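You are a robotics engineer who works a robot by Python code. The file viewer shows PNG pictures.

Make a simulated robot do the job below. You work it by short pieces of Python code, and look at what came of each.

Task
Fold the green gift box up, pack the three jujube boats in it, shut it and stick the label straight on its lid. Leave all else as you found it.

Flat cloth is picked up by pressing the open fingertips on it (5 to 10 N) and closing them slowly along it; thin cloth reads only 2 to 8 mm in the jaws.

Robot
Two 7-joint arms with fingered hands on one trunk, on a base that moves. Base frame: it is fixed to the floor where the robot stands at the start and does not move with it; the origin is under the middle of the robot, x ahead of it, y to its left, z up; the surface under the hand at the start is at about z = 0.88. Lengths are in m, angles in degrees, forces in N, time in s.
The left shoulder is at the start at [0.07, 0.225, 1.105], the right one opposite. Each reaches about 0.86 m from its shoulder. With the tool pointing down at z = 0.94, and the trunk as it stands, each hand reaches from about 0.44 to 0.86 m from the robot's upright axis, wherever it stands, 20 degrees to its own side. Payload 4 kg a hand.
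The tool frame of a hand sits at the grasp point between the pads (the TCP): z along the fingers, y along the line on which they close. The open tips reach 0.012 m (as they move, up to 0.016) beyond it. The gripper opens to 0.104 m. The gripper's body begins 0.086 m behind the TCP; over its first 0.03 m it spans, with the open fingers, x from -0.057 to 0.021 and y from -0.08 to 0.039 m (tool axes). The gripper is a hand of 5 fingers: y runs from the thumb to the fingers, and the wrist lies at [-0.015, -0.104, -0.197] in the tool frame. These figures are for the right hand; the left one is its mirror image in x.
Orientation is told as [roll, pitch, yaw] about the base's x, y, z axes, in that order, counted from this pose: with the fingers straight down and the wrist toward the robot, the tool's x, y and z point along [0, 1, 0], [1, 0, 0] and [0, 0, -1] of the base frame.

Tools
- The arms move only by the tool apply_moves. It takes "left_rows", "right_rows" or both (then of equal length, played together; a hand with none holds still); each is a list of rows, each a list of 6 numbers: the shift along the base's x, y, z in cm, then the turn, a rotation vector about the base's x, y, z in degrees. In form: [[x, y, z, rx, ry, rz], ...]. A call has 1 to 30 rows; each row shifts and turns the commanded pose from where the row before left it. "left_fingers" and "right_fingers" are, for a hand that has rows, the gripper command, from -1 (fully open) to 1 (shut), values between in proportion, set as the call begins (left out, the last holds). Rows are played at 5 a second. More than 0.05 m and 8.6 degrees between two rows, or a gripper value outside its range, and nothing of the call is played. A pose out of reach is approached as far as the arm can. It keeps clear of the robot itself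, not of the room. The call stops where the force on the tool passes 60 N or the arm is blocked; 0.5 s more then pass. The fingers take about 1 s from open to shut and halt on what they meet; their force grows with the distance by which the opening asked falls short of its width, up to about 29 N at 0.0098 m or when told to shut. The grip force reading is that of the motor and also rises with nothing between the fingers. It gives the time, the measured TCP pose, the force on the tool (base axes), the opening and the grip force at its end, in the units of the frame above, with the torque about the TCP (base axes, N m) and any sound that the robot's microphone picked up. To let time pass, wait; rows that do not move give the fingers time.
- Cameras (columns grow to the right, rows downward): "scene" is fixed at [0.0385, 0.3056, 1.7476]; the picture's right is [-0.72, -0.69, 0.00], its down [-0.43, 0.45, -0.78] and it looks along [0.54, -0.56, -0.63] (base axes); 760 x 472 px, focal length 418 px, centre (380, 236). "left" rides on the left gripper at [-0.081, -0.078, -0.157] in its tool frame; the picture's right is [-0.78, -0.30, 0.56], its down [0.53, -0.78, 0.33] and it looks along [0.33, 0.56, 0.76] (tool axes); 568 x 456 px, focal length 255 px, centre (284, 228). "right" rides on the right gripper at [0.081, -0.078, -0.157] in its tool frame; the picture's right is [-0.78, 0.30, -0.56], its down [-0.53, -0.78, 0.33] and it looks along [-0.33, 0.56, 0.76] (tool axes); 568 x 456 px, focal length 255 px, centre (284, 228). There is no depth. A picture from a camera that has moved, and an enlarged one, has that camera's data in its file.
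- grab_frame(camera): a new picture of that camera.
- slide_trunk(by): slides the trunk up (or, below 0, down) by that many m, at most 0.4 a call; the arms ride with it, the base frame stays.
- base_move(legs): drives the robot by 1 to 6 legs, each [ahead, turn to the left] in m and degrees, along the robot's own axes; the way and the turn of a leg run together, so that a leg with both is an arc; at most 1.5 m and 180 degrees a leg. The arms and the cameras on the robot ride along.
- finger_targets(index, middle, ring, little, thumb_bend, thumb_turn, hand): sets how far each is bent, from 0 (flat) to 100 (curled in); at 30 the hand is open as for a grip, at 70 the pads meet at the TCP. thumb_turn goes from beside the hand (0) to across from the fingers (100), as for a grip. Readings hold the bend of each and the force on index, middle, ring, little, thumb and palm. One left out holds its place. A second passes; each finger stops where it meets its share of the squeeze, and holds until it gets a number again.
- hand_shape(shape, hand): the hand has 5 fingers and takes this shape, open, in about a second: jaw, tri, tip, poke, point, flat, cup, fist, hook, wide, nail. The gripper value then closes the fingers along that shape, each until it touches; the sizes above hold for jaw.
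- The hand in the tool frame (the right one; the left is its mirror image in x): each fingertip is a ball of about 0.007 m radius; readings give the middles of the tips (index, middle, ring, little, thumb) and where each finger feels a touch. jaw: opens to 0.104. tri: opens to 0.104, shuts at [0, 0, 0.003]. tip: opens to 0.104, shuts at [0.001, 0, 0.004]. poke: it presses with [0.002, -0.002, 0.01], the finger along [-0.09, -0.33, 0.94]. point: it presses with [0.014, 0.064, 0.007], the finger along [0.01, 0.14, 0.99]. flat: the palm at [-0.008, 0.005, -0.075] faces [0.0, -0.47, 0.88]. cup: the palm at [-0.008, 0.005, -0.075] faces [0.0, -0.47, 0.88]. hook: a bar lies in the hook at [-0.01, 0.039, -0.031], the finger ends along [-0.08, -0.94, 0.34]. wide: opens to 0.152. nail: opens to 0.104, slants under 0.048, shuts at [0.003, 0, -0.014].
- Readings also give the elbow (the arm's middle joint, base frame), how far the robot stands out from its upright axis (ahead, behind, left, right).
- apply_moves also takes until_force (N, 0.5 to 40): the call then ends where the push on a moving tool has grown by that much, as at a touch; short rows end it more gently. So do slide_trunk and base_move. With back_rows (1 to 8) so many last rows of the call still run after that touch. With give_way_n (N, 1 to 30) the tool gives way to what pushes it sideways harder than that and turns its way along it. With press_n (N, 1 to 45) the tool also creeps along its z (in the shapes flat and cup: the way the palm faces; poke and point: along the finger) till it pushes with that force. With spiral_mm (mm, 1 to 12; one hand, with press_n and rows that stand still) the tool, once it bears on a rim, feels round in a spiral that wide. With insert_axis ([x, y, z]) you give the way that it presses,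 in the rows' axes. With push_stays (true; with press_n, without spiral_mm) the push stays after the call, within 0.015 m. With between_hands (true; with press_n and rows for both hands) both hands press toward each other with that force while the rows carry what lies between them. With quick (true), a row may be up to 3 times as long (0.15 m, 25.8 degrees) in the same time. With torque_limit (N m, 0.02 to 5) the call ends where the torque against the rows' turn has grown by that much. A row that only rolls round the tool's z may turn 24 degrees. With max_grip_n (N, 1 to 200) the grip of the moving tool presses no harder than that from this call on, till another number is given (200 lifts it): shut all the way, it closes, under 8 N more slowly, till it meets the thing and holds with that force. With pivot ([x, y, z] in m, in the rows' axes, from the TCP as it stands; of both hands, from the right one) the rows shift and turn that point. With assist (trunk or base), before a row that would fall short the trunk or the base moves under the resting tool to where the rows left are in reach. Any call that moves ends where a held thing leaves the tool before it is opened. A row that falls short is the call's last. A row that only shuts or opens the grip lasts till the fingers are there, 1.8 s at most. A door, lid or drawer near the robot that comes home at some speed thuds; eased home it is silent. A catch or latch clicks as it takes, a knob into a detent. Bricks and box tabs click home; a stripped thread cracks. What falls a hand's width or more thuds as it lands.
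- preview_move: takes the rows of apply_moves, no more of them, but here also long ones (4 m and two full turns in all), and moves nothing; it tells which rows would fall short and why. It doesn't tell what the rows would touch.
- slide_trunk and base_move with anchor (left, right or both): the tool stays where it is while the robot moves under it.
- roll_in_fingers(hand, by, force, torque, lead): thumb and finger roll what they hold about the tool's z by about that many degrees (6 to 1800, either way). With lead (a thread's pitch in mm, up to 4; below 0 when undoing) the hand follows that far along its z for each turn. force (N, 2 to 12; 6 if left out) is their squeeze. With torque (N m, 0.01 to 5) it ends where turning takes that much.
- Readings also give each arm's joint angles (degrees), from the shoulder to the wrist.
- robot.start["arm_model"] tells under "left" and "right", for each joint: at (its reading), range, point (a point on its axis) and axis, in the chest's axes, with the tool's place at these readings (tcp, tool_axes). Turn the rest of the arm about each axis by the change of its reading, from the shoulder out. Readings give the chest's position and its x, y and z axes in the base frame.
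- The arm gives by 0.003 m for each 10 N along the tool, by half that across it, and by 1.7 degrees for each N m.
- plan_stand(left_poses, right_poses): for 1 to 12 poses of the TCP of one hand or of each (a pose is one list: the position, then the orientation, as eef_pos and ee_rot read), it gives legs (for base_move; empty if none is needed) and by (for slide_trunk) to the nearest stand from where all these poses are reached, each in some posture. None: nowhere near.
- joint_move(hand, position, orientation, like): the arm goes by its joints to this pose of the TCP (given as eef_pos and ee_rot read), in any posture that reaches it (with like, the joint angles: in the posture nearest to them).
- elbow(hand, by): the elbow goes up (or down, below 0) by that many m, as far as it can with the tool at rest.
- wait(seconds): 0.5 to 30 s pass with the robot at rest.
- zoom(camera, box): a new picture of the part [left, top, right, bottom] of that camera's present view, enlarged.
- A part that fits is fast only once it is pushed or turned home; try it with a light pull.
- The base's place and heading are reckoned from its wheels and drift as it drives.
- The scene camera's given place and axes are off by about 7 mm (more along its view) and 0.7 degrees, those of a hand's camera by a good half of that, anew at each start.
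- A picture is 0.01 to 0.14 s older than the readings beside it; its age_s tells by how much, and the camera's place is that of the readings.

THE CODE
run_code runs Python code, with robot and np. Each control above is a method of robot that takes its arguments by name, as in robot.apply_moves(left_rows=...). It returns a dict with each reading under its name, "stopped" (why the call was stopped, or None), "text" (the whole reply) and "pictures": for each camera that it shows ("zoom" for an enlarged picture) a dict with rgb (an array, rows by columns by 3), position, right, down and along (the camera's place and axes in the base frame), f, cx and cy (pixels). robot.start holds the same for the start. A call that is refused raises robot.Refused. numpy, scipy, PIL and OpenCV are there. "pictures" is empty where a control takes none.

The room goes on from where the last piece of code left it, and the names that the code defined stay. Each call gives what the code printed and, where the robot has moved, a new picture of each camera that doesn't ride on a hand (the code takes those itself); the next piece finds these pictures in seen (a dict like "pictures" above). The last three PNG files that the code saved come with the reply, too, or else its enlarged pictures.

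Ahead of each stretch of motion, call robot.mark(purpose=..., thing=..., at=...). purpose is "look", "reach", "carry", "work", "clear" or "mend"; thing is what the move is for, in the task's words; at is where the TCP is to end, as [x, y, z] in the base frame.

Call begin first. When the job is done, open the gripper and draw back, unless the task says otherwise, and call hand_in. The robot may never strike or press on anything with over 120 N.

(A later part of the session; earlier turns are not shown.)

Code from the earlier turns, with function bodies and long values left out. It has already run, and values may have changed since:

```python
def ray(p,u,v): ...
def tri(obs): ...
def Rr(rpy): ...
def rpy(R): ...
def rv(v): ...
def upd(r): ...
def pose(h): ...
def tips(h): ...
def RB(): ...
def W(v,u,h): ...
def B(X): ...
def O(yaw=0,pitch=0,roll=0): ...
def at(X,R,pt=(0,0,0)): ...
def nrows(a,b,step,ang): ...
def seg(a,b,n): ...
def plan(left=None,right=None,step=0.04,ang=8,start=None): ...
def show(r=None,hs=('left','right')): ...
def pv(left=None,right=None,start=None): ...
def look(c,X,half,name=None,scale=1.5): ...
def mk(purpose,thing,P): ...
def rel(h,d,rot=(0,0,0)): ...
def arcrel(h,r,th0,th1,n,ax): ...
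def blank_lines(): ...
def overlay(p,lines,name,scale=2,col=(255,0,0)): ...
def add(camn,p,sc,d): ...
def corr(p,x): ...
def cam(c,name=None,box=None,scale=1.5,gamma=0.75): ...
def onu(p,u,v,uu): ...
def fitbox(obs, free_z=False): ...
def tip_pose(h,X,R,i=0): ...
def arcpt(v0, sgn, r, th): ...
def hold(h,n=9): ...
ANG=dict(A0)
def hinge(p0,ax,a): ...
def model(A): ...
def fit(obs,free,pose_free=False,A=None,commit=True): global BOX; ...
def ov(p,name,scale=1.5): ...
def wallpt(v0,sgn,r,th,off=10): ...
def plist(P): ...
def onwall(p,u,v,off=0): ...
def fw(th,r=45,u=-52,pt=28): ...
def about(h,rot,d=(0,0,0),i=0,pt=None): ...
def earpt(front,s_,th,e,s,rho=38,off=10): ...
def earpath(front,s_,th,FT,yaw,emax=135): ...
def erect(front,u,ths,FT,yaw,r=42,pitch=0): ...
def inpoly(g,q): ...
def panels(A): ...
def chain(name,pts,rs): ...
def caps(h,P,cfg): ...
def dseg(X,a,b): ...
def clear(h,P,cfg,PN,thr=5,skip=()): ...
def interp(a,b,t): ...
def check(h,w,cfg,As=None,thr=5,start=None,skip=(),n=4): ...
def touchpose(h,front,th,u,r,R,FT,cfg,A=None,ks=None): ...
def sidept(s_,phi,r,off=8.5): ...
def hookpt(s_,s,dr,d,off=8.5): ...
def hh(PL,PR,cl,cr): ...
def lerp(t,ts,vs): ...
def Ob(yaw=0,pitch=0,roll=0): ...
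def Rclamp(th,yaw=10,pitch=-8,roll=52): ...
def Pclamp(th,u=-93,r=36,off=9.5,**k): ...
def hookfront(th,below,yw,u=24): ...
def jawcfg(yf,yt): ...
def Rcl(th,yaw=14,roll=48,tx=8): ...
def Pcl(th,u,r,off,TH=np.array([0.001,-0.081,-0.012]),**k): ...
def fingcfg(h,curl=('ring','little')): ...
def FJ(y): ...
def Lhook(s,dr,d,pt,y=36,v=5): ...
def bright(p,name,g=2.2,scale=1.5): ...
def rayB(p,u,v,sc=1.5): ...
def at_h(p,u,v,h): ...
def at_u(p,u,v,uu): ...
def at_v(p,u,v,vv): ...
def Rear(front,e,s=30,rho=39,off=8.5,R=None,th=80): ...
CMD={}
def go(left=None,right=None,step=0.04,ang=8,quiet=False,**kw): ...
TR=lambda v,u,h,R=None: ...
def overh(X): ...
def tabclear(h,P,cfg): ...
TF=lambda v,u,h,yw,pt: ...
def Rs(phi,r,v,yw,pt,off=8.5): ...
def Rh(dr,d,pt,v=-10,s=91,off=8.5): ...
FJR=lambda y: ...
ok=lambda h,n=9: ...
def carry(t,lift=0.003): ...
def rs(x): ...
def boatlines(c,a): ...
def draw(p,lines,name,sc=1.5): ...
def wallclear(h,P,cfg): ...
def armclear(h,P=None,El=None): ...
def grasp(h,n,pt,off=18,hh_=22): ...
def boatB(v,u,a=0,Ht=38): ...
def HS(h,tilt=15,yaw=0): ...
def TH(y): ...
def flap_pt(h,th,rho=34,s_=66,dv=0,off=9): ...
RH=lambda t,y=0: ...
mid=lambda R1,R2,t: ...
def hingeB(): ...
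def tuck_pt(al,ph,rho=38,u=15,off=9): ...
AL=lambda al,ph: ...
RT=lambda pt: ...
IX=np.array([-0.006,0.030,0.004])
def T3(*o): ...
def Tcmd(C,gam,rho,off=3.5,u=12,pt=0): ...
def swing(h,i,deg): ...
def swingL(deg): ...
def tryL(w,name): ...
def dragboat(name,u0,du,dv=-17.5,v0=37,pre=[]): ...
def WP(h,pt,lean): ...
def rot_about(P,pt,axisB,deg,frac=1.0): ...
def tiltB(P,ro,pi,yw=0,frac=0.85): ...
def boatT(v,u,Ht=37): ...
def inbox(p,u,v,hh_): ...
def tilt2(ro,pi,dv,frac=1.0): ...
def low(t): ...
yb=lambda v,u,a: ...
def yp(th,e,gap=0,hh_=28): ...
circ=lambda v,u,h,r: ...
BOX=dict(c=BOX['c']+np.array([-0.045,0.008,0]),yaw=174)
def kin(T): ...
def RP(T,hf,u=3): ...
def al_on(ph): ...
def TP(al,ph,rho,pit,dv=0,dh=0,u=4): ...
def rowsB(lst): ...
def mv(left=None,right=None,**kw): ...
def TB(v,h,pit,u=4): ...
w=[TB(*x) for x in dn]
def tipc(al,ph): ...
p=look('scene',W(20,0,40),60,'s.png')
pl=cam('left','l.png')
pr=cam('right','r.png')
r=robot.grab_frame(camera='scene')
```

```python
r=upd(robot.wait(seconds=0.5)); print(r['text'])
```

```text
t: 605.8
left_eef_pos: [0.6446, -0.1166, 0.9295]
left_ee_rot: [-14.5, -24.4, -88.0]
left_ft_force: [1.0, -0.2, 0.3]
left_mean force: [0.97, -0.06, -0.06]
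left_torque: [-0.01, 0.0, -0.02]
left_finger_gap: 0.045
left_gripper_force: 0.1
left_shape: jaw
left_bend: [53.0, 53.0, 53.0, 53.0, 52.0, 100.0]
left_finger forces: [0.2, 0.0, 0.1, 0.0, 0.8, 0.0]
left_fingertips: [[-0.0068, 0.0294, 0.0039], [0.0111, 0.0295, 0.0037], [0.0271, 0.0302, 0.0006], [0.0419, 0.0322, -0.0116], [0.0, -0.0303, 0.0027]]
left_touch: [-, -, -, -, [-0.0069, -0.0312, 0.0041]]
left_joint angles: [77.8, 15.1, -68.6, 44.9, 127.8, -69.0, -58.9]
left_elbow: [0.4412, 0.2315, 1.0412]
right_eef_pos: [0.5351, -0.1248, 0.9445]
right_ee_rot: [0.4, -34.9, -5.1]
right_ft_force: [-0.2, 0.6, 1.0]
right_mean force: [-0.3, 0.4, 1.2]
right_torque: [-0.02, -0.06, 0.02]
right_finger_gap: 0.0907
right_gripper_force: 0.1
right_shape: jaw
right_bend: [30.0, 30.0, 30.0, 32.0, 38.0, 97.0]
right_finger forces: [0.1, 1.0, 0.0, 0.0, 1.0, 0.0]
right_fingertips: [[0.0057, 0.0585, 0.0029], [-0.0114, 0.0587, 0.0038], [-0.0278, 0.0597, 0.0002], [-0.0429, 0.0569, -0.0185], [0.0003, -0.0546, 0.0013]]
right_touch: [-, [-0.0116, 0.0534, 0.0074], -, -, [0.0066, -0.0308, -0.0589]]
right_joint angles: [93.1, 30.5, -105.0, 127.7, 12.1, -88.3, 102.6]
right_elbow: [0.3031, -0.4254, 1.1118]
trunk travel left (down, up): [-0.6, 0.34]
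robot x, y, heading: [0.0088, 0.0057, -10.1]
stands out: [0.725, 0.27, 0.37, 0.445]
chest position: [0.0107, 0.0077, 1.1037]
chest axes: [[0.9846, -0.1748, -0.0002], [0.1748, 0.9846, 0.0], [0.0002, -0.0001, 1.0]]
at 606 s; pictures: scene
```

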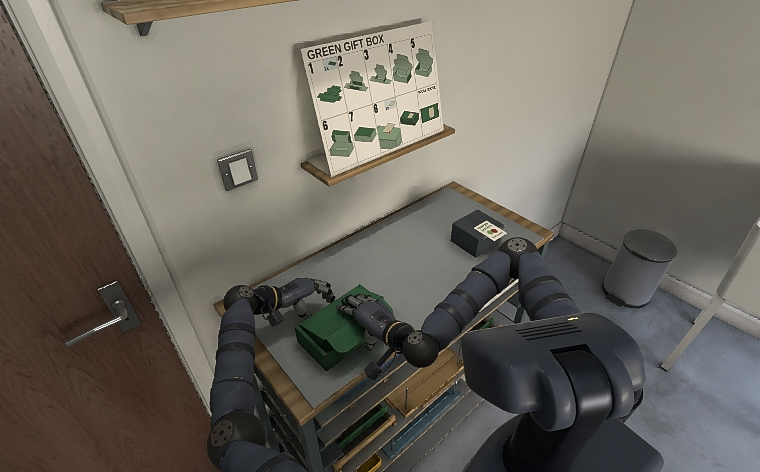

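```python
MF=np.array([-0.0114,0.0587,0.0038])
print(B(tips('right')[1]),B(tips('right')[4]))
def FB(v,h,pit,u=11.5): return at(W(v,u,h),O(180,pit),MF)
w=[FB(-2,86,-33,13.5),FB(-0.5,87.5,-18,12.5),FB(-2,88,-5)]
for P in w: print(B(P[0]+P[1]@np.array([0,-0.0546,0.0013])))
mk('mend','green gift box tuck',w[-1])
r=go(right=w,step=0.02,ang=6,right_fingers=-1); show(None,['left'])
print(r.get('right_touch'),r['right_fingertips'][4],r['right_bend'])
pr=cam('right','r.png');p=look('scene',W(20,0,40),60,'s.png'); pl=cam('left','l.png')
```

```text
[-7.6 14.4 84.4] [86.4 -0.3 21.7]
[94.4  2.1 26.4]
[108.    1.1  54.9]
[1.111e+02 1.000e-01 8.060e+01]
stopped: None t 608.6
  > right joints allow a turn about the tool's z of: [130.0, -220.0]
right tcpB [59.1  0.3 86.7] rot [0.2, -4.8, -3.7] F(box) [-0.4 -0.5  1.5] gap 0.1019 ff [0.0, 0.5, 0.0, 0.0, 0.1, 0.1]
   index [ 0.5 -5.  88.8] mid [-0.4 11.6 87.4] thumb [117.3  -0.4  80.3] q [101.2, 30.8, -91.7, 115.8, 59.0, -81.8, 81.9]
left tcpB [-66.5 -13.   38.8] rot [-14.5, -24.4, -88.0] F(box) [-0.1  0.5  0.2] gap 0.0441 ff [0.2, 0.2, 0.0, 0.0, 0.3, 0.0]
   index [-61.5  15.2  49.1] mid [-79.   15.5  45.2] thumb [-63.4 -39.3  23.9] q [77.4, 15.0, -68.7, 44.8, 127.7, -68.9, -59.3]
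[None, [-0.0104, 0.0561, 0.0101], None, None, None] [0.0002, -0.0586, 0.0015] [30.0, 30.0, 30.0, 32.0, 30.0, 97.0]
at 609 s; pictures: scene, r.png, s.png, l.png
```

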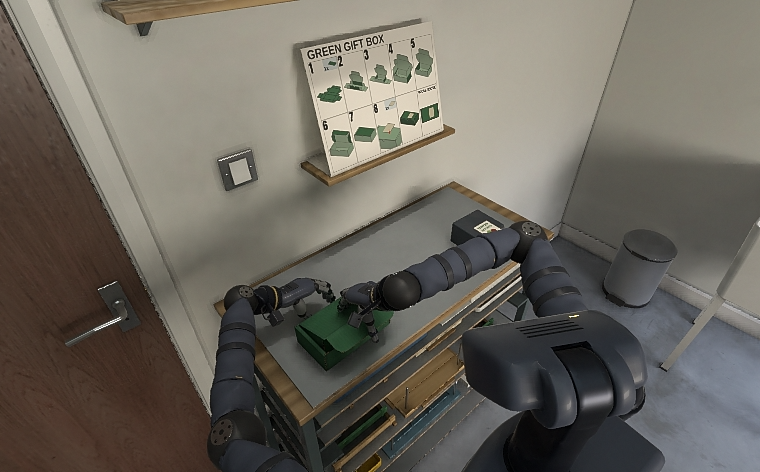

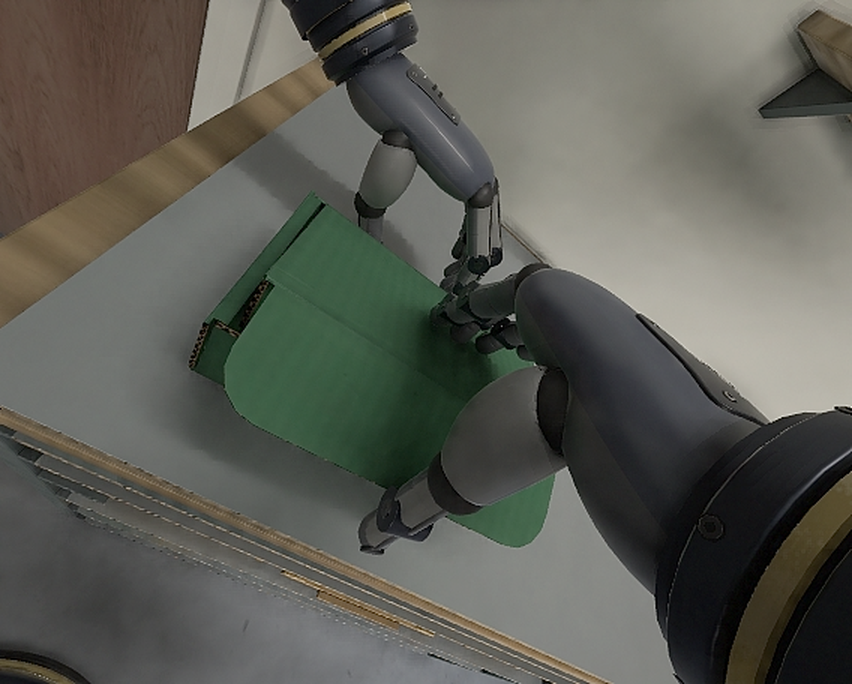

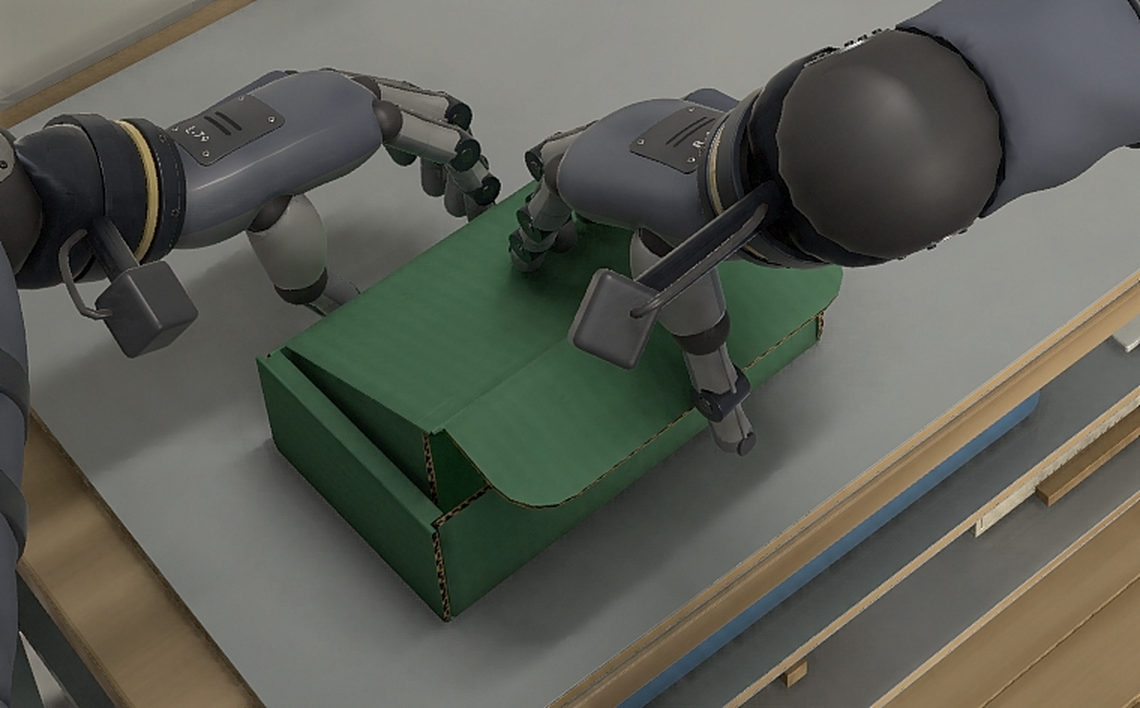

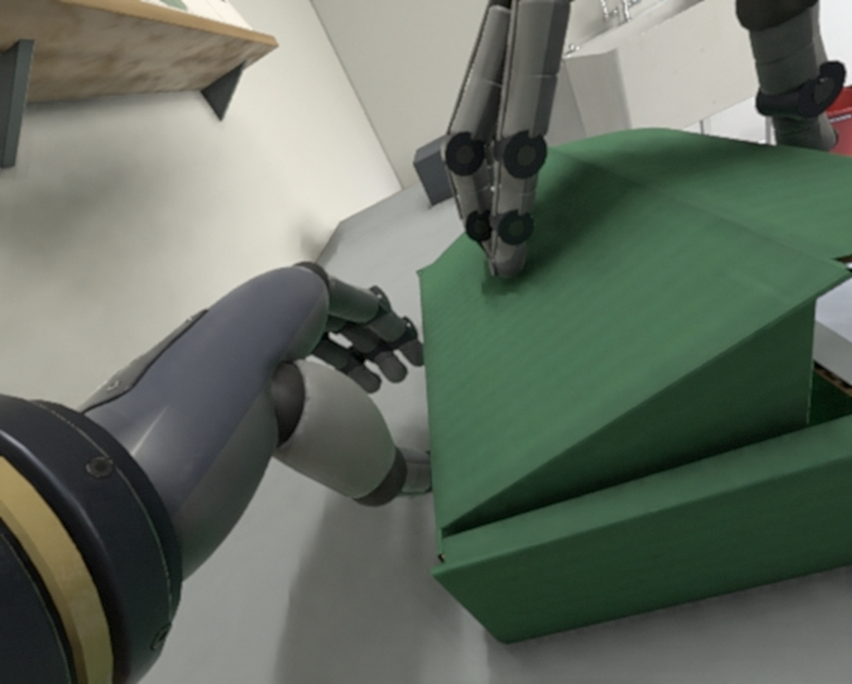

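```python
A=fit([(p,1.5,{'FtopR':(436,527),'cFR':(448,619),'BtopR':(262,357),'cBR':(274,445),'lidtipR':(429,433),'tkR':(554,505),'cFL':(820,340)}),
       (pr,1.5,{'lidtipR':(266,277),'FtopR':(206,323),'cFR':(191,369),'tkR':(240,415),'tkL':(507,546),'BtopR':(315,193)}),
       (pl,1.5,{'lidtipR':(850,270),'BtopL':(419,271)})],['f','b','l','t'],pose_free=True)
al=180-ANG['b']-ANG['l']; print('alpha',al,tipc(al,ANG['t']),B(tips('right')[4]),B(tips('right')[1]),B(tips('left')[0]),hingeB())
ov(p,'s.png');ov(pr,'r.png')
# direct triangulation of the tip edge near the middle
def edge_tri(p1,e1,p2,e2):
    ns=[]
    for pp,e in ((p1,e1),(p2,e2)):
        d=[ray(pp,u/1.5,v/1.5) for u,v in e]; d=[x[1] if isinstance(x,tuple) else x for x in d]
        n=np.cross(d[0],d[1]); n/=np.linalg.norm(n); ns.append((n,n@pp['position']))
    R=RB(); Am=np.array([ns[0][0],ns[1][0],R[:,1]]); return B(np.linalg.solve(Am,[ns[0][1],ns[1][1],R[:,1]@BOX['c']]))
print(edge_tri(p,[(580,492),(800,327)],pl,[(680,131),(852,159)]), edge_tri(pr,[(260,426),(490,538)],pl,[(680,131),(852,159)]))
```

```text
{'f': 92.0, 'b': 94.1, 'l': 64.9, 't': 34.5} c [ 0.5757 -0.125   0.8905] yaw 176.7 res [-0.2  0.9  0.8  0.5  1.8  1.   1.4 -1.3 -1.1  1.4  2.4 -1.2 -1.9  1.6
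 -2.  -0.8  3.   0.5  0.5 -0.   0.7 -0.7 -0.5 -1.4 -0.4  3.  -0.3  3.2
  2.4  3. ]
alpha 20.99134678741376 [98.7 86.3] [115.5   0.3  80.3] [-2.2 12.3 87.4] [-63.3  16.   49.1] [-55.41572645  57.35476187]
[100.4  -0.   86.7] [99.8 -0.  87.1]
at 609 s; pictures: s.png, r.png
```

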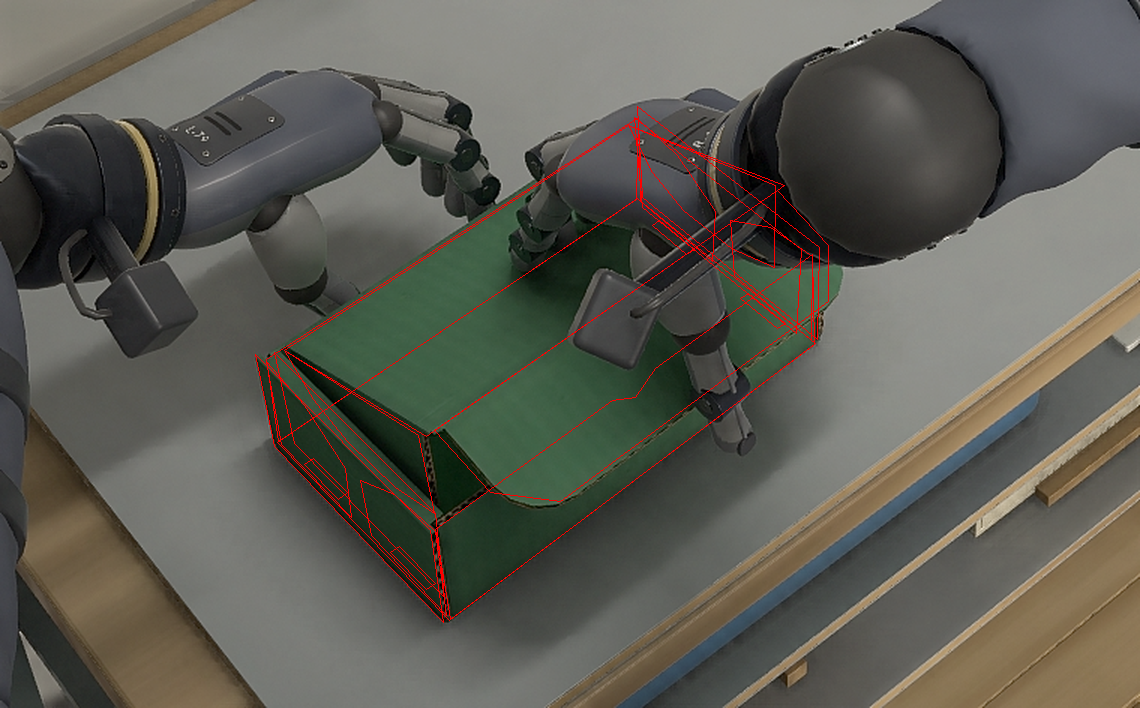

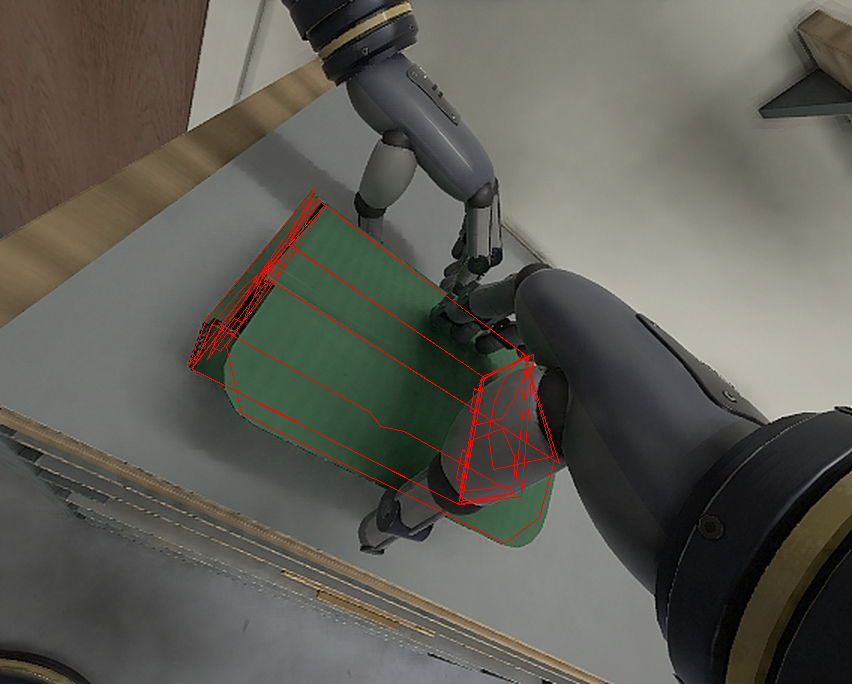

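```python
seq=[(108.5,74.7,-6),(98,66.5,-10),(85.5,63,-12),(70.5,62.5,-13),(55.5,62.5,-13)]
w=[TB(v,h,pt,0) for v,h,pt in seq]
As=[AL(21,34),AL(23.5,53),AL(27.3,70),AL(32,88),AL(35.3,103)]
check('right',w,jawcfg(59,60),As)
for P in w: print(hh(pose('left'),P,jawcfg(30,30),jawcfg(59,60)),B(P[0]+P[1]@MF))
print(robot.preview_move(**plan(None,w,0.04,8))['text'][:200])
for n,a,b,rr in caps('left',pose('left'),jawcfg(30,30)): print(n,np.round(a,0) if abs(a).max()>3 else B(a),np.round(b,0) if abs(b).max()>3 else B(b),rr)
```

```text
0 {'index-lid': 1.5, 'mid-lid': 1.3, 'ring-lid': 4.8, 'thumb-tuck': 1.9}
1 {'index-lid': 1.6, 'mid-lid': 1.7, 'thumb-tuck': -0.6}
2 {'index-lid': 3.2, 'mid-lid': 3.3, 'thumb-tuck': -2.6}
3 {'thumb-tuck': -3.8}
4 {'thumb-tuck': -5.9, 'thumb-front': 2.0, 'thumb-lid': 2.5}
(np.float64(45.6), 'index', 'mid') [-8.3 11.4 85. ]
(np.float64(36.4), 'index', 'mid') [-17.8  11.4  84.9]
(np.float64(24.7), 'index', 'mid') [-29.6  11.4  85.4]
(np.float64(10.4), 'index', 'mid') [-44.1  11.4  86.9]
(np.float64(-4.4), 'index', 'mid') [-59.1  11.4  86.9]
every row is in reach
right fingertips at the last pose, as now bent (base frame): [[0.637, -0.123, 0.979], [0.635, -0.14, 0.978], [0.635, -0.157, 0.982], [0.627, -0.172, 1.0], [0.521, -0.123, 0.953]]
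palm [-80. -15. 134.] [ -87. -108.  136.] 16
palm [-105.  -15.  130.] [-107. -108.  131.] 17
palm [-133.  -24.  124.] [-126. -107.  127.] 15
wrist [-108. -128.  135.] [-116. -189.  166.] 45
cam [ -17. -153.  165.] [ -15. -160.  170.] 24
camarm [ -18. -159.  169.] [ -89. -163.  160.] 10
index [-76. -14. 128.] [-71.  12.  92.] 9.5
index [-71.  12.  92.] [-68.  17.  64.] 8.5
index [-68.  17.  64.] [-64.  17.  49.] 7
mid [-95. -14. 124.] [-89.  13.  88.] 9.5
mid [-89.  13.  88.] [-84.  17.  61.] 8.5
mid [-84.  17.  61.] [-81.  17.  45.] 7
ring [-113.  -14.  121.] [-107.   11.   88.] 9.5
ring [-107.   11.   88.] [-102.   16.   60.] 8.5
ring [-102.   16.   60.] [-98.  15.  45.] 7
little [-133.  -18.  123.] [-127.    3.   97.] 9.5
little [-127.    3.   97.] [-120.    7.   70.] 8.5
little [-120.    7.   70.] [-117.    7.   54.] 7
thumb [-78. -79. 113.] [-74. -66.  67.] 14
thumb [-74. -66.  67.] [-69. -53.  42.] 9.5
thumb [-69. -53.  42.] [-65. -38.  24.] 7.5
at 609 s; pictures: scene
```

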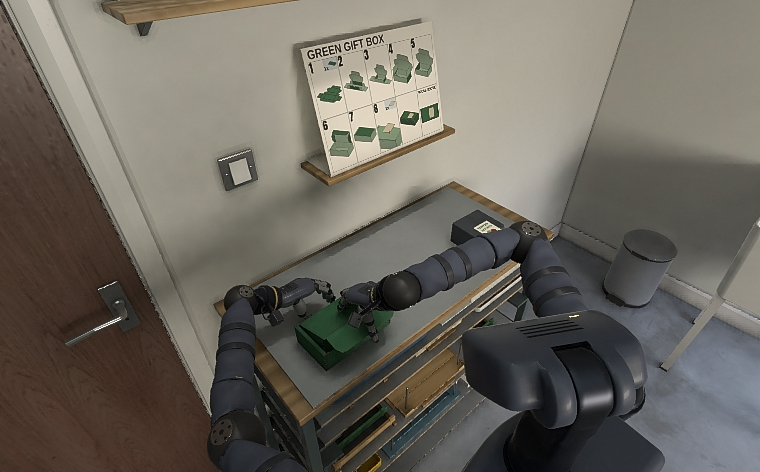

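```python
def gof(left=None,right=None,**kw):
    r=go(left=left,right=right,**kw)
    if not r['stopped'] and 'stopped in' not in r['text']:
        if left: CMD['left']=left[-1]
        if right: CMD['right']=right[-1]
    return r
mk('work','green gift box tuck',w[3])
r=gof(right=w[:4],step=0.008,ang=4,until_force=11); show(None,['left'])
tt=r.get('right_touch'); print(tt,r['right_fingertips'][4])
ok=(not r['stopped']) and tt and tt[4] is not None and -0.03<tt[4][2]<-0.002 and r['right_finger forces'][4]>1.0
print('ok',ok)
pr=cam('right','r.png')
if ok:
    r=upd(robot.finger_targets(hand='right',index=40,middle=40,ring=40,little=40)); show(r,['right']); print(r.get('right_touch'),r['right_fingertips'])
p=look('scene',W(20,0,40),60,'s.png'); pl=cam('left','l.png')
```

```text
stopped: None t 611.1
  > right joints allow a turn about the tool's z of: [110.0, -220.0]
right tcpB [15.9  0.8 77.9] rot [0.1, -12.9, -3.3] F(box) [ 3.3 -0.6  0.8] gap 0.0975 ff [0.1, 0.0, 0.0, 0.1, 3.0, 0.1]
   index [-41.8  -4.9  88.2] mid [-43.3  12.1  87. ] thumb [71.3  0.  63.1] q [99.7, 30.0, -95.0, 113.2, 48.0, -77.0, 83.5]
left tcpB [-69.5 -12.1  39.6] rot [-14.4, -24.4, -87.9] F(box) [-3.5  0.9 -0.2] gap 0.0446 ff [1.5, 0.1, 0.0, 0.0, 1.3, 0.0]
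   index [-64.5  16.1  49.9] mid [-82.   16.3  46. ] thumb [-66.3 -38.4  24.7] q [77.7, 15.0, -68.6, 44.7, 127.7, -69.0, -59.1]
[None, None, None, None, [0.0011, -0.0468, -0.008]] [0.0007, -0.0573, 0.0021]
ok True
stopped: None t 612.6
right tcpB [15.3  1.6 78.7] rot [0.0, -13.1, -3.4] F(box) [ 1.1 -0.9  1.3] gap 0.0949 ff [0.0, 2.3, 0.0, 0.0, 2.8, 0.1]
   index [-35.4  -5.   87.4] mid [-29.6  12.5  85.2] thumb [72.   2.4 64.8] q [99.7, 30.0, -95.1, 113.2, 47.8, -77.0, 83.6]
[None, [-0.0105, 0.0417, 0.0077], None, None, [0.001, -0.0517, -0.0099]] [[0.0068, 0.0513, 0.003], [-0.0108, 0.0452, 0.0039], [-0.0271, 0.0462, 0.0004], [-0.0442, 0.0476, -0.0148], [-0.0009, -0.0584, 0.0007]]
at 613 s; pictures: scene, r.png, s.png, l.png
```

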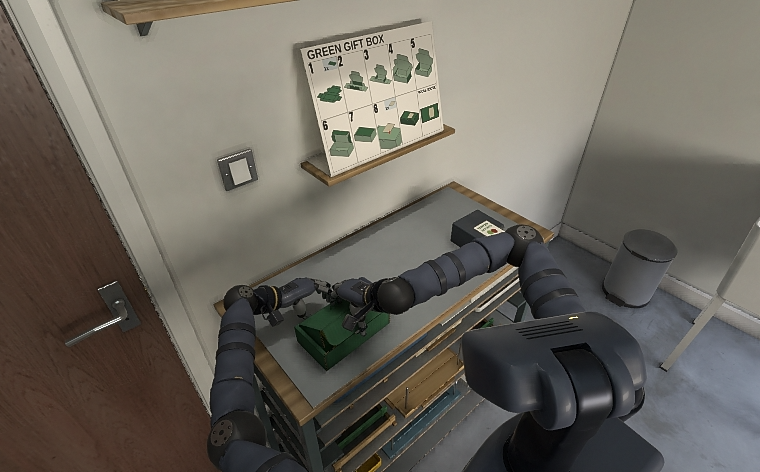

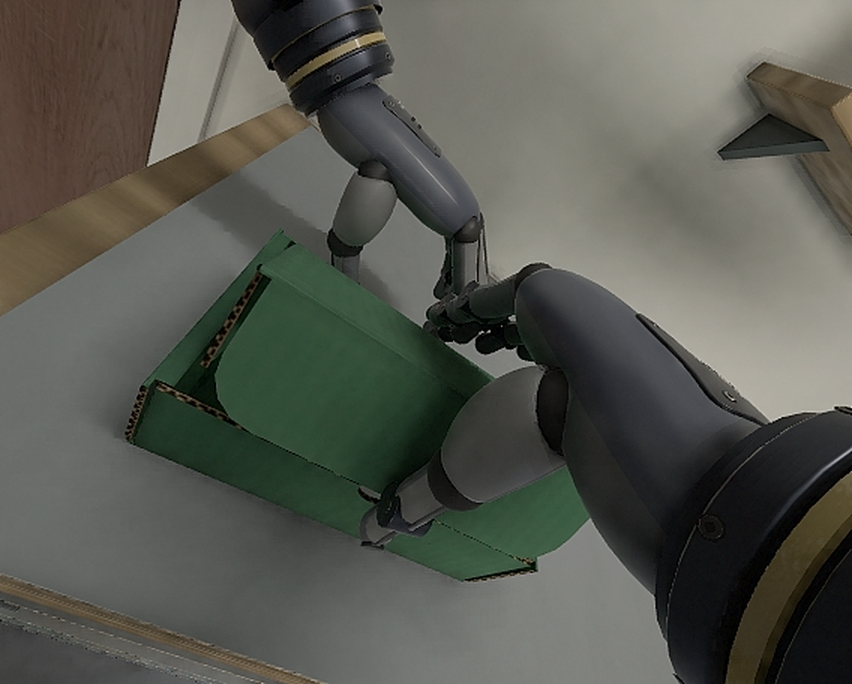

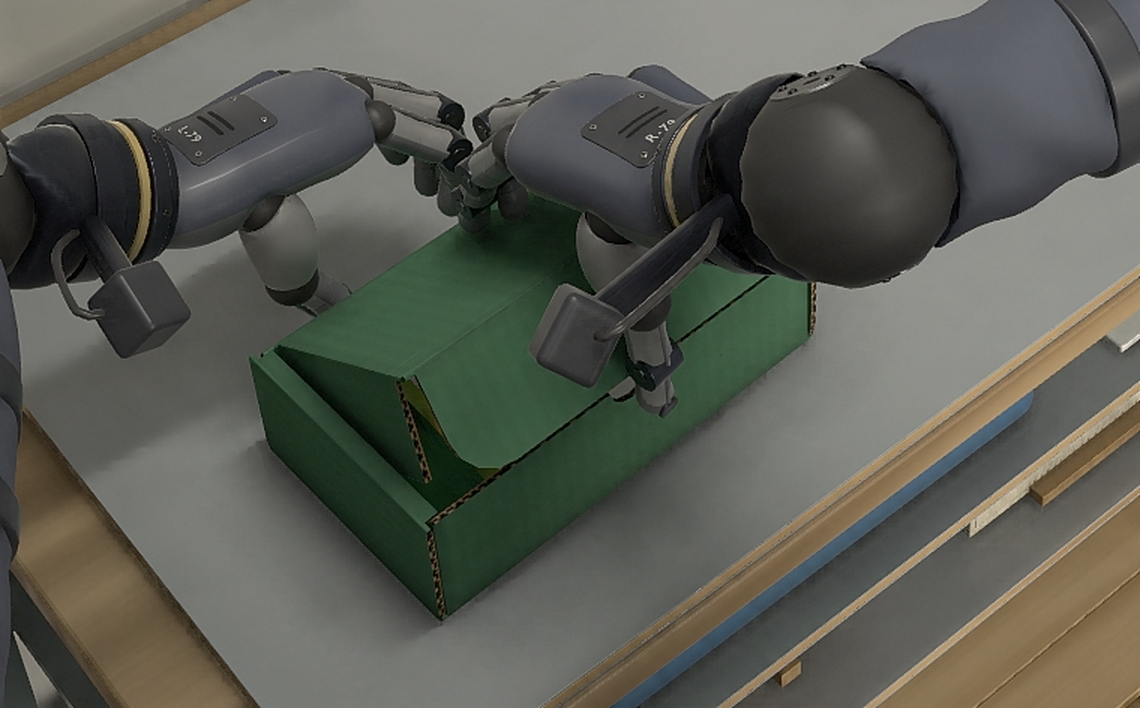

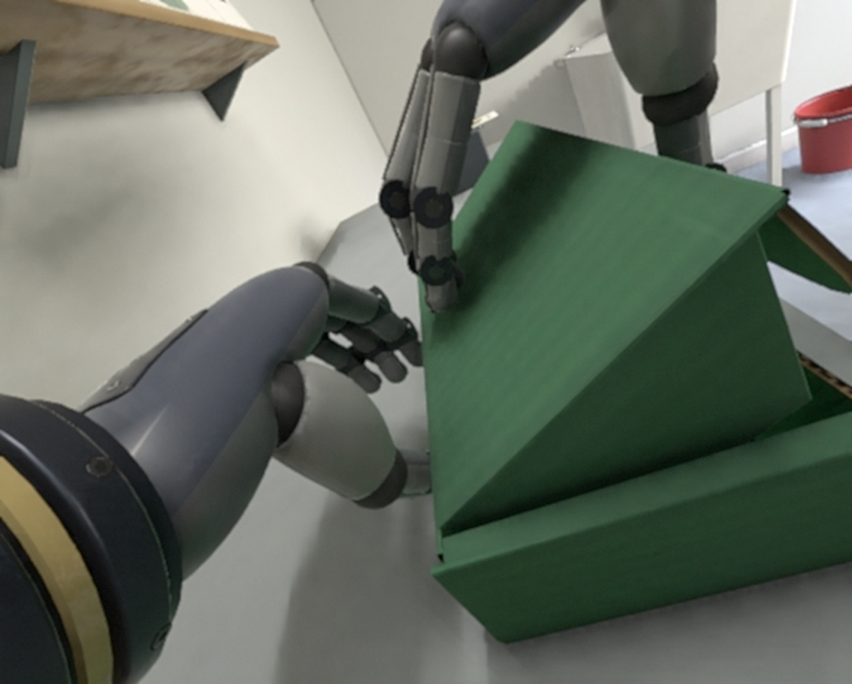

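```python
pr=cam('right','r.png')
ANG.update(AL(33,90))
A=fit([(p,1.5,{'FtopR':(431,524),'cFR':(443,617),'BtopR':(253,355),'cBR':(268,445),'lidtipR':(402,377),'tkR':(493,470),'cFL':(812,335)}),
       (pl,1.5,{'lidtipR':(784,196),'lidtipL':(518,122),'BtopL':(419,271)})],['f','b','l','t'],pose_free=True)
al=180-ANG['b']-ANG['l']; print('alpha',al,tipc(al,ANG['t']),B(tips('right')[4]),B(tips('right')[1]),B(tips('left')[0]),hingeB())
ov(p,'s.png');ov(pr,'r.png');ov(pl,'l.png')
print(B(pose('right')[0]+pose('right')[1]@np.array([0.001,-0.0517,-0.0099])), B(CMD['right'][0]), B(pose('right')[0]))
```

```text
{'f': 92.7, 'b': 95.2, 'l': 50.7, 't': 97.8} c [ 0.5773 -0.1259  0.8905] yaw 177.2 res [-0.4  0.4  1.  -0.   3.6  1.9  1.3 -1.9 -1.2  0.8  0.5 -4.7 -1.7  1.8
 -0.2  1.3 -0.4  1.1  1.9  3.4]
alpha 34.11013133131063 [61.6 73.3] [73.6  1.  64.8] [-28.   12.   85.2] [-62.5  15.8  49.7] [-54.27602883  57.26220503]
[69.4 -0.9 76.7] [15.5 -0.9 77.4] [16.8  0.7 78.7]
at 613 s; pictures: s.png, r.png, l.png
```

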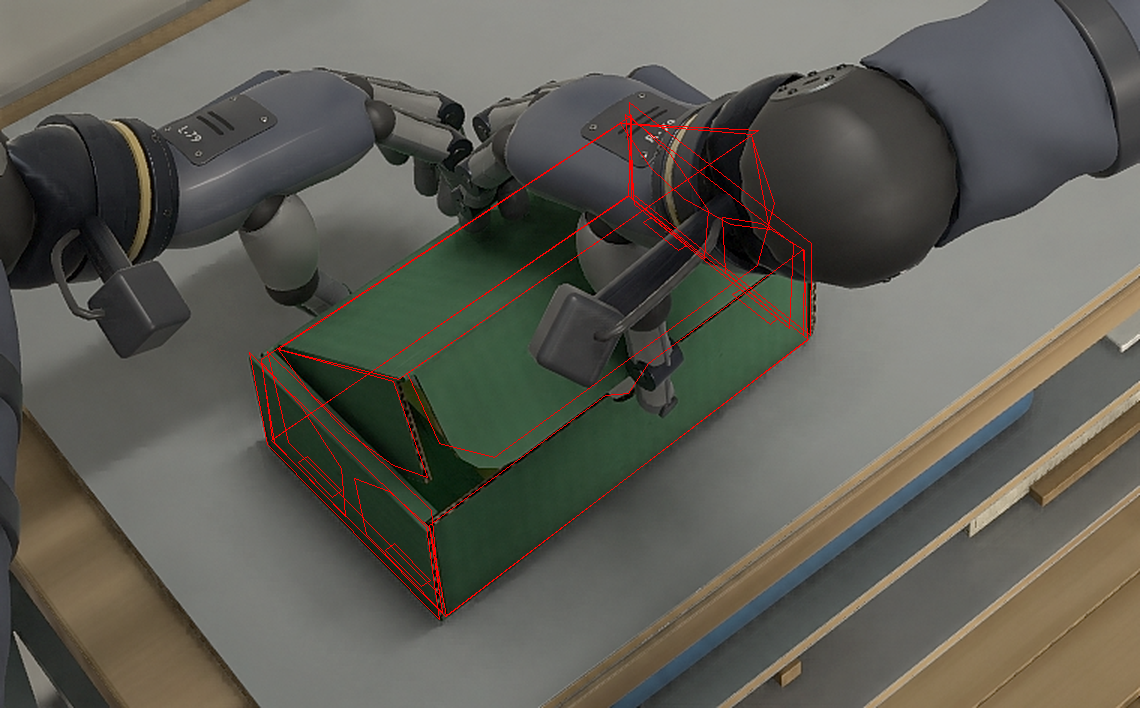

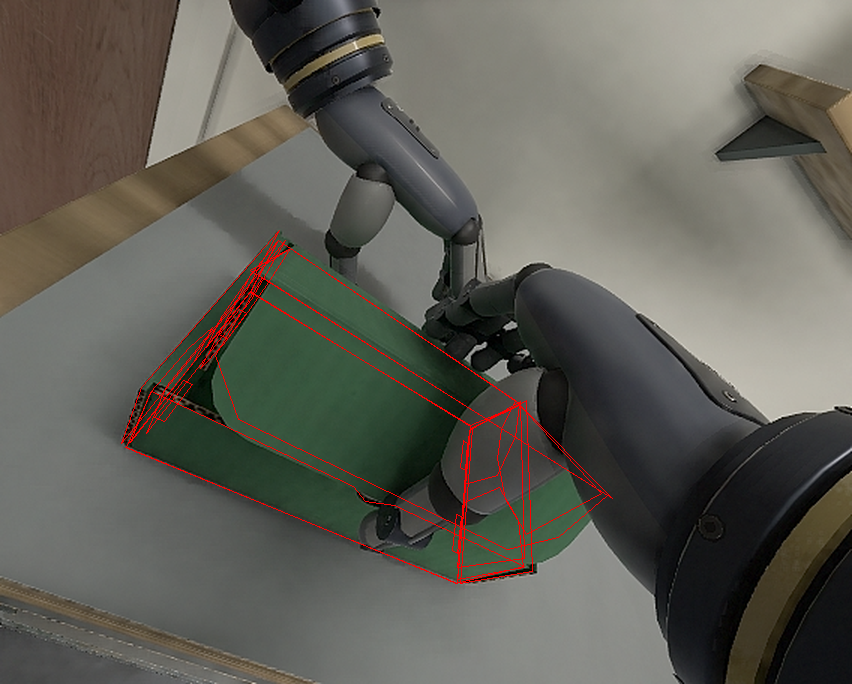

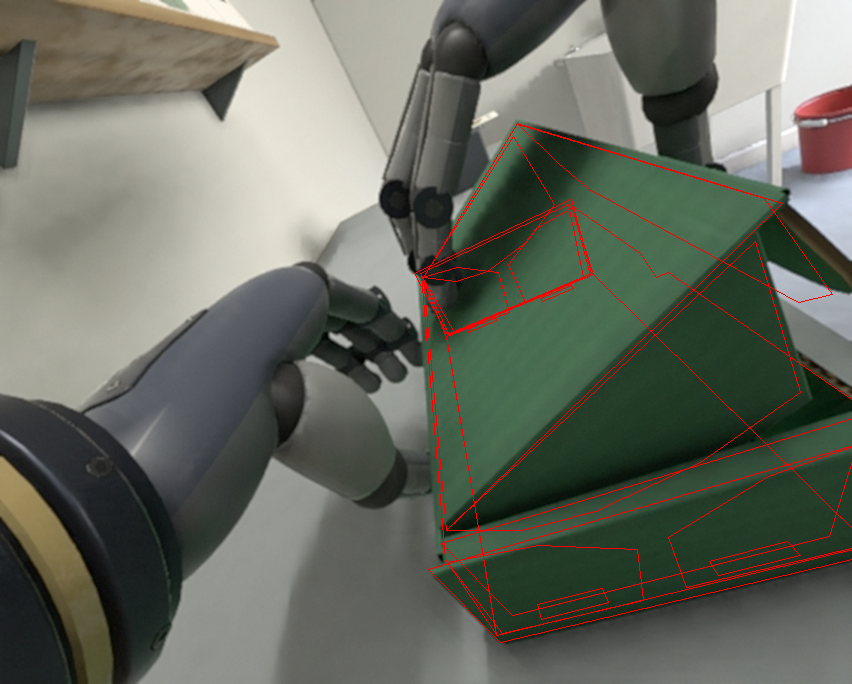

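```python
Lc=CMD['left'] if CMD.get('left') is not None else pose('left')
print(B(Lc[0]),B(pose('left')[0]))
Lt=rot_about(Lc,(-59.5,0,0),(0,1,0),-6.5)
Rt=TB(57,62.5,-16,0)
print(B(Lt[0]+Lt[1]@IX),hh(Lt,Rt,jawcfg(30,30),jawcfg(51,58)))
pv=robot.preview_move(**plan([Lt],[Rt],0.006,3))['text']; print(pv[:200])
if pv.startswith('every'):
    mk('work','green gift box tuck',Rt)
    r=gof(left=[Lt],right=[Rt],step=0.006,ang=3,until_force=10)
    tt=r.get('right_touch'); print(tt,r['right_fingertips'])
    ok=(not r['stopped']) and tt and tt[4] is not None and -0.03<tt[4][2]<0.004 and r['right_finger forces'][4]>1.0
    if ok:
        r=upd(robot.finger_targets(hand='right',index=48,middle=48,ring=48,little=48)); show(r); print(r.get('right_touch'),r['right_fingertips'])
    p=look('scene',W(20,0,40),60,'s.png'); pl=cam('left','l.png'); pr=cam('right','r.png')
```

```text
[-63.6 -12.7  37.8] [-67.7 -12.3  39.4]
[-64.6  16.   47.7] (np.float64(10.8), 'index', 'mid')
every row is in reach
left fingertips at the last pose, as now bent (base frame): [[0.638, -0.144, 0.938], [0.654, -0.145, 0.933], [0.671, -0.145, 0.931], [0.689, -0.143, 0.937], [0.64, -0.09, 0.914]]
stopped: stopped in row 3 (right hand): the held thing left the tool; the commanded pose is now the measured one t 614.0
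  > left joints allow a turn about the tool's z of: [10.0, -150.0]
  > right joints allow a turn about the tool's z of: [110.0, -220.0]
  > stopped in row 3 (right hand): the held thing left the tool; the commanded pose is now the measured one
left tcpB [-68.8 -11.1  39.6] rot [-19.8, -24.2, -85.9] F(box) [-1.9  0.1 -0.4] gap 0.0436 ff [0.7, 0.0, 0.0, 0.1, 1.1, 0.0]
   index [-64.4  17.   50.4] mid [-81.5  17.5  45.1] thumb [-64.7 -37.4  24.9] q [78.3, 11.5, -67.7, 36.7, 129.2, -73.9, -59.1]
right tcpB [ 8.   2.9 80.2] rot [-0.1, -14.9, -3.3] F(box) [ 2.4  0.  -0.7] gap 0.0908 ff [0.1, 0.1, 0.0, 0.1, 2.6, 0.0]
   index [-37.1  -3.   88.9] mid [-37.3  13.6  87.2] thumb [64.9  3.8 63.9] q [99.2, 30.0, -95.1, 112.6, 45.6, -76.4, 83.6]
[None, None, None, None, [-0.0003, -0.0509, -0.0112]] [[0.0063, 0.0458, 0.0032], [-0.0103, 0.0457, 0.005], [-0.0271, 0.0462, 0.0004], [-0.0442, 0.0476, -0.0148], [-0.0014, -0.0592, 0.0012]]
at 614 s; pictures: scene, s.png, l.png, r.png
```

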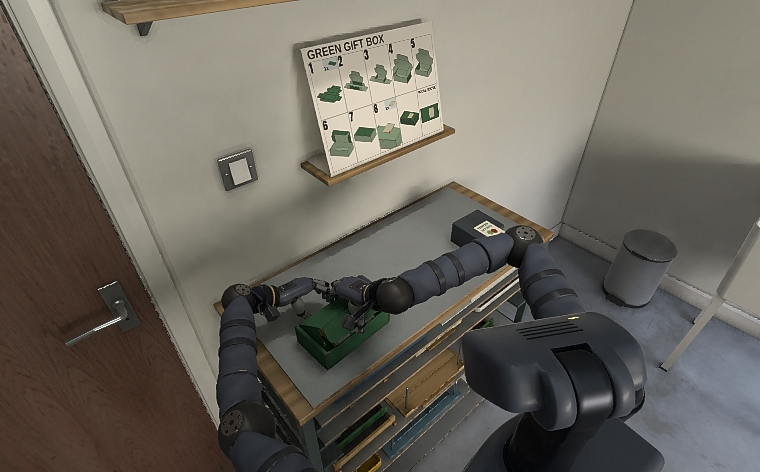

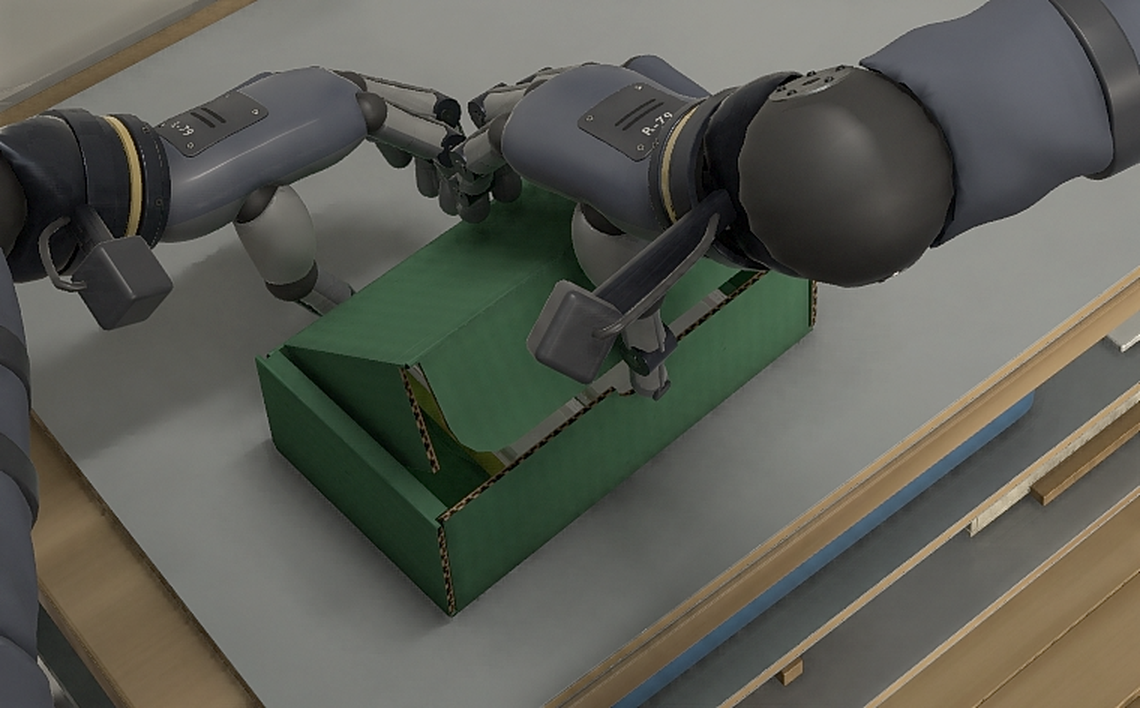

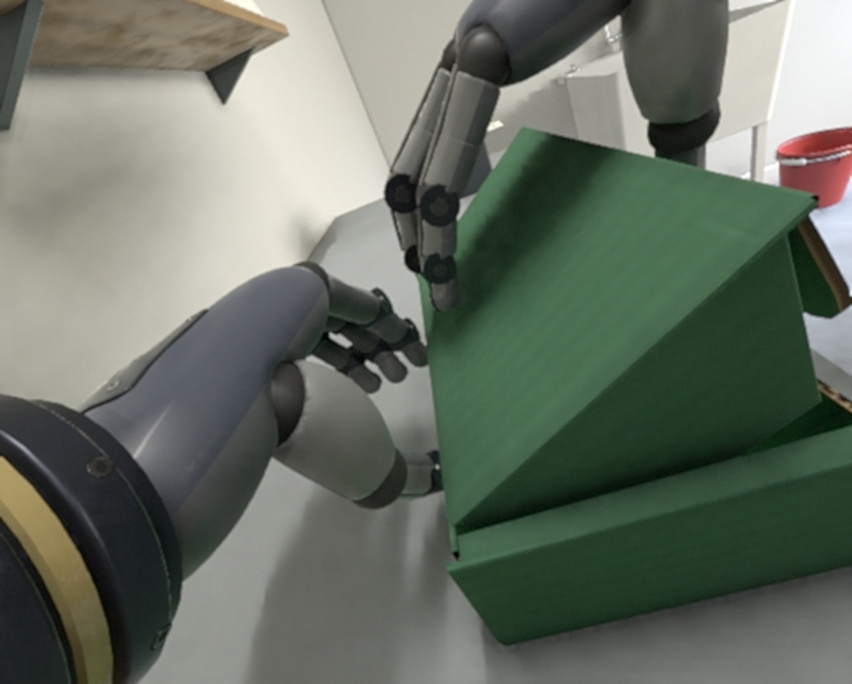

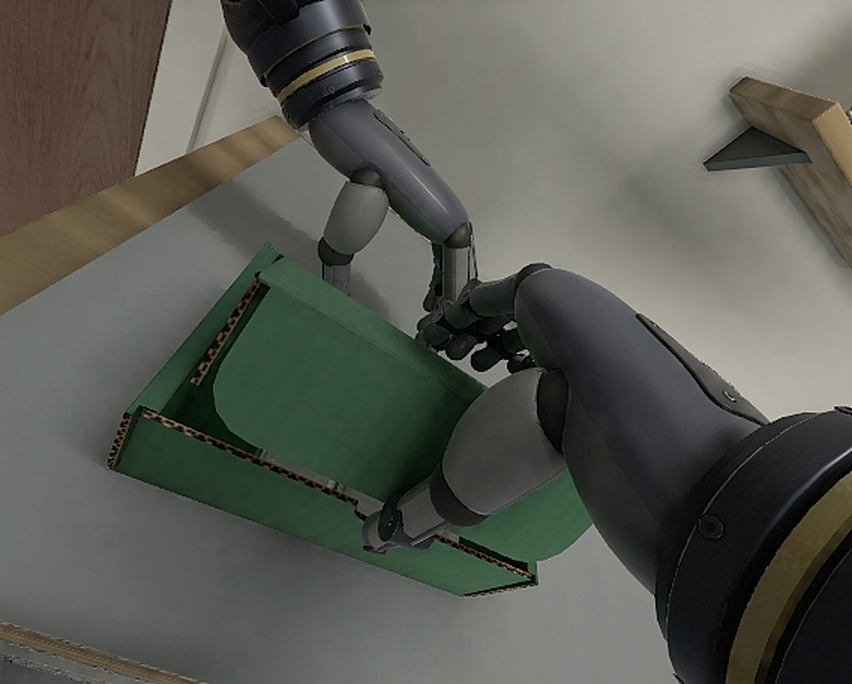

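```python
A=fit([(p,1.5,{'FtopR':(442,519),'cFR':(453,614),'BtopR':(259,356),'cBR':(274,444),'lidtipR':(405,365),'cFL':(814,327)}),
       (pr,1.5,{'lidtipR':(256,277),'FtopR':(131,408),'cFR':(110,468),'BtopR':(270,244),'FtopL':(537,584),'cFL':(465,597)}),
       (pl,1.5,{'lidtipR':(815,201),'lidtipL':(523,128)})],['f','b','l'],pose_free=True)
al=180-ANG['b']-ANG['l']
print('alpha',al,B(tips('right')[4]),B(tips('right')[1]),B(tips('left')[0]),B(tips('left')[4]),hingeB())
print('tip edge',edge_tri(p,[(497,451),(725,286)],pr,[(260,447),(380,501)]))
print('wall edge',edge_tri(p,[(450,514),(760,274)],pr,[(150,413),(530,577)]))
print('touch',B(pose('right')[0]+pose('right')[1]@np.array([0,-0.0509,-0.0112])))
for ph in (95,100,105): print(ph,tipc(al,ph))
ANG['t']=100; ov(p,'s.png');ov(pr,'r.png');ov(pl,'l.png')
```

```text
{'f': 90.9, 'b': 96.1, 'l': 47.3} c [ 0.5787 -0.1279  0.8905] yaw 178.0 res [-0.1  1.4  0.5 -1.   4.3  1.4  1.4 -2.3 -0.6  0.4 -1.9  2.2 -1.7 -1.4
  1.4  2.5  0.5  0.3 -0.6  4.2 -5.  -0.5 -4.4  0.6 -1.4  1.1 -0.4  1. ]
alpha 36.55463237095236 [66.5  0.9 63.9] [-35.6  12.2  87.2] [-62.6  16.   50.4] [-63.7 -38.4  24.9] [-53.35939415  57.17117245]
tip edge [56.1  0.  67.7]
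wall edge [52.7 -0.  50.5]
touch [61.6 -0.4 78. ]
95 [63.9 79.5]
100 [60.  77.1]
105 [55.9 75.2]
at 614 s; pictures: s.png, r.png, l.png
```

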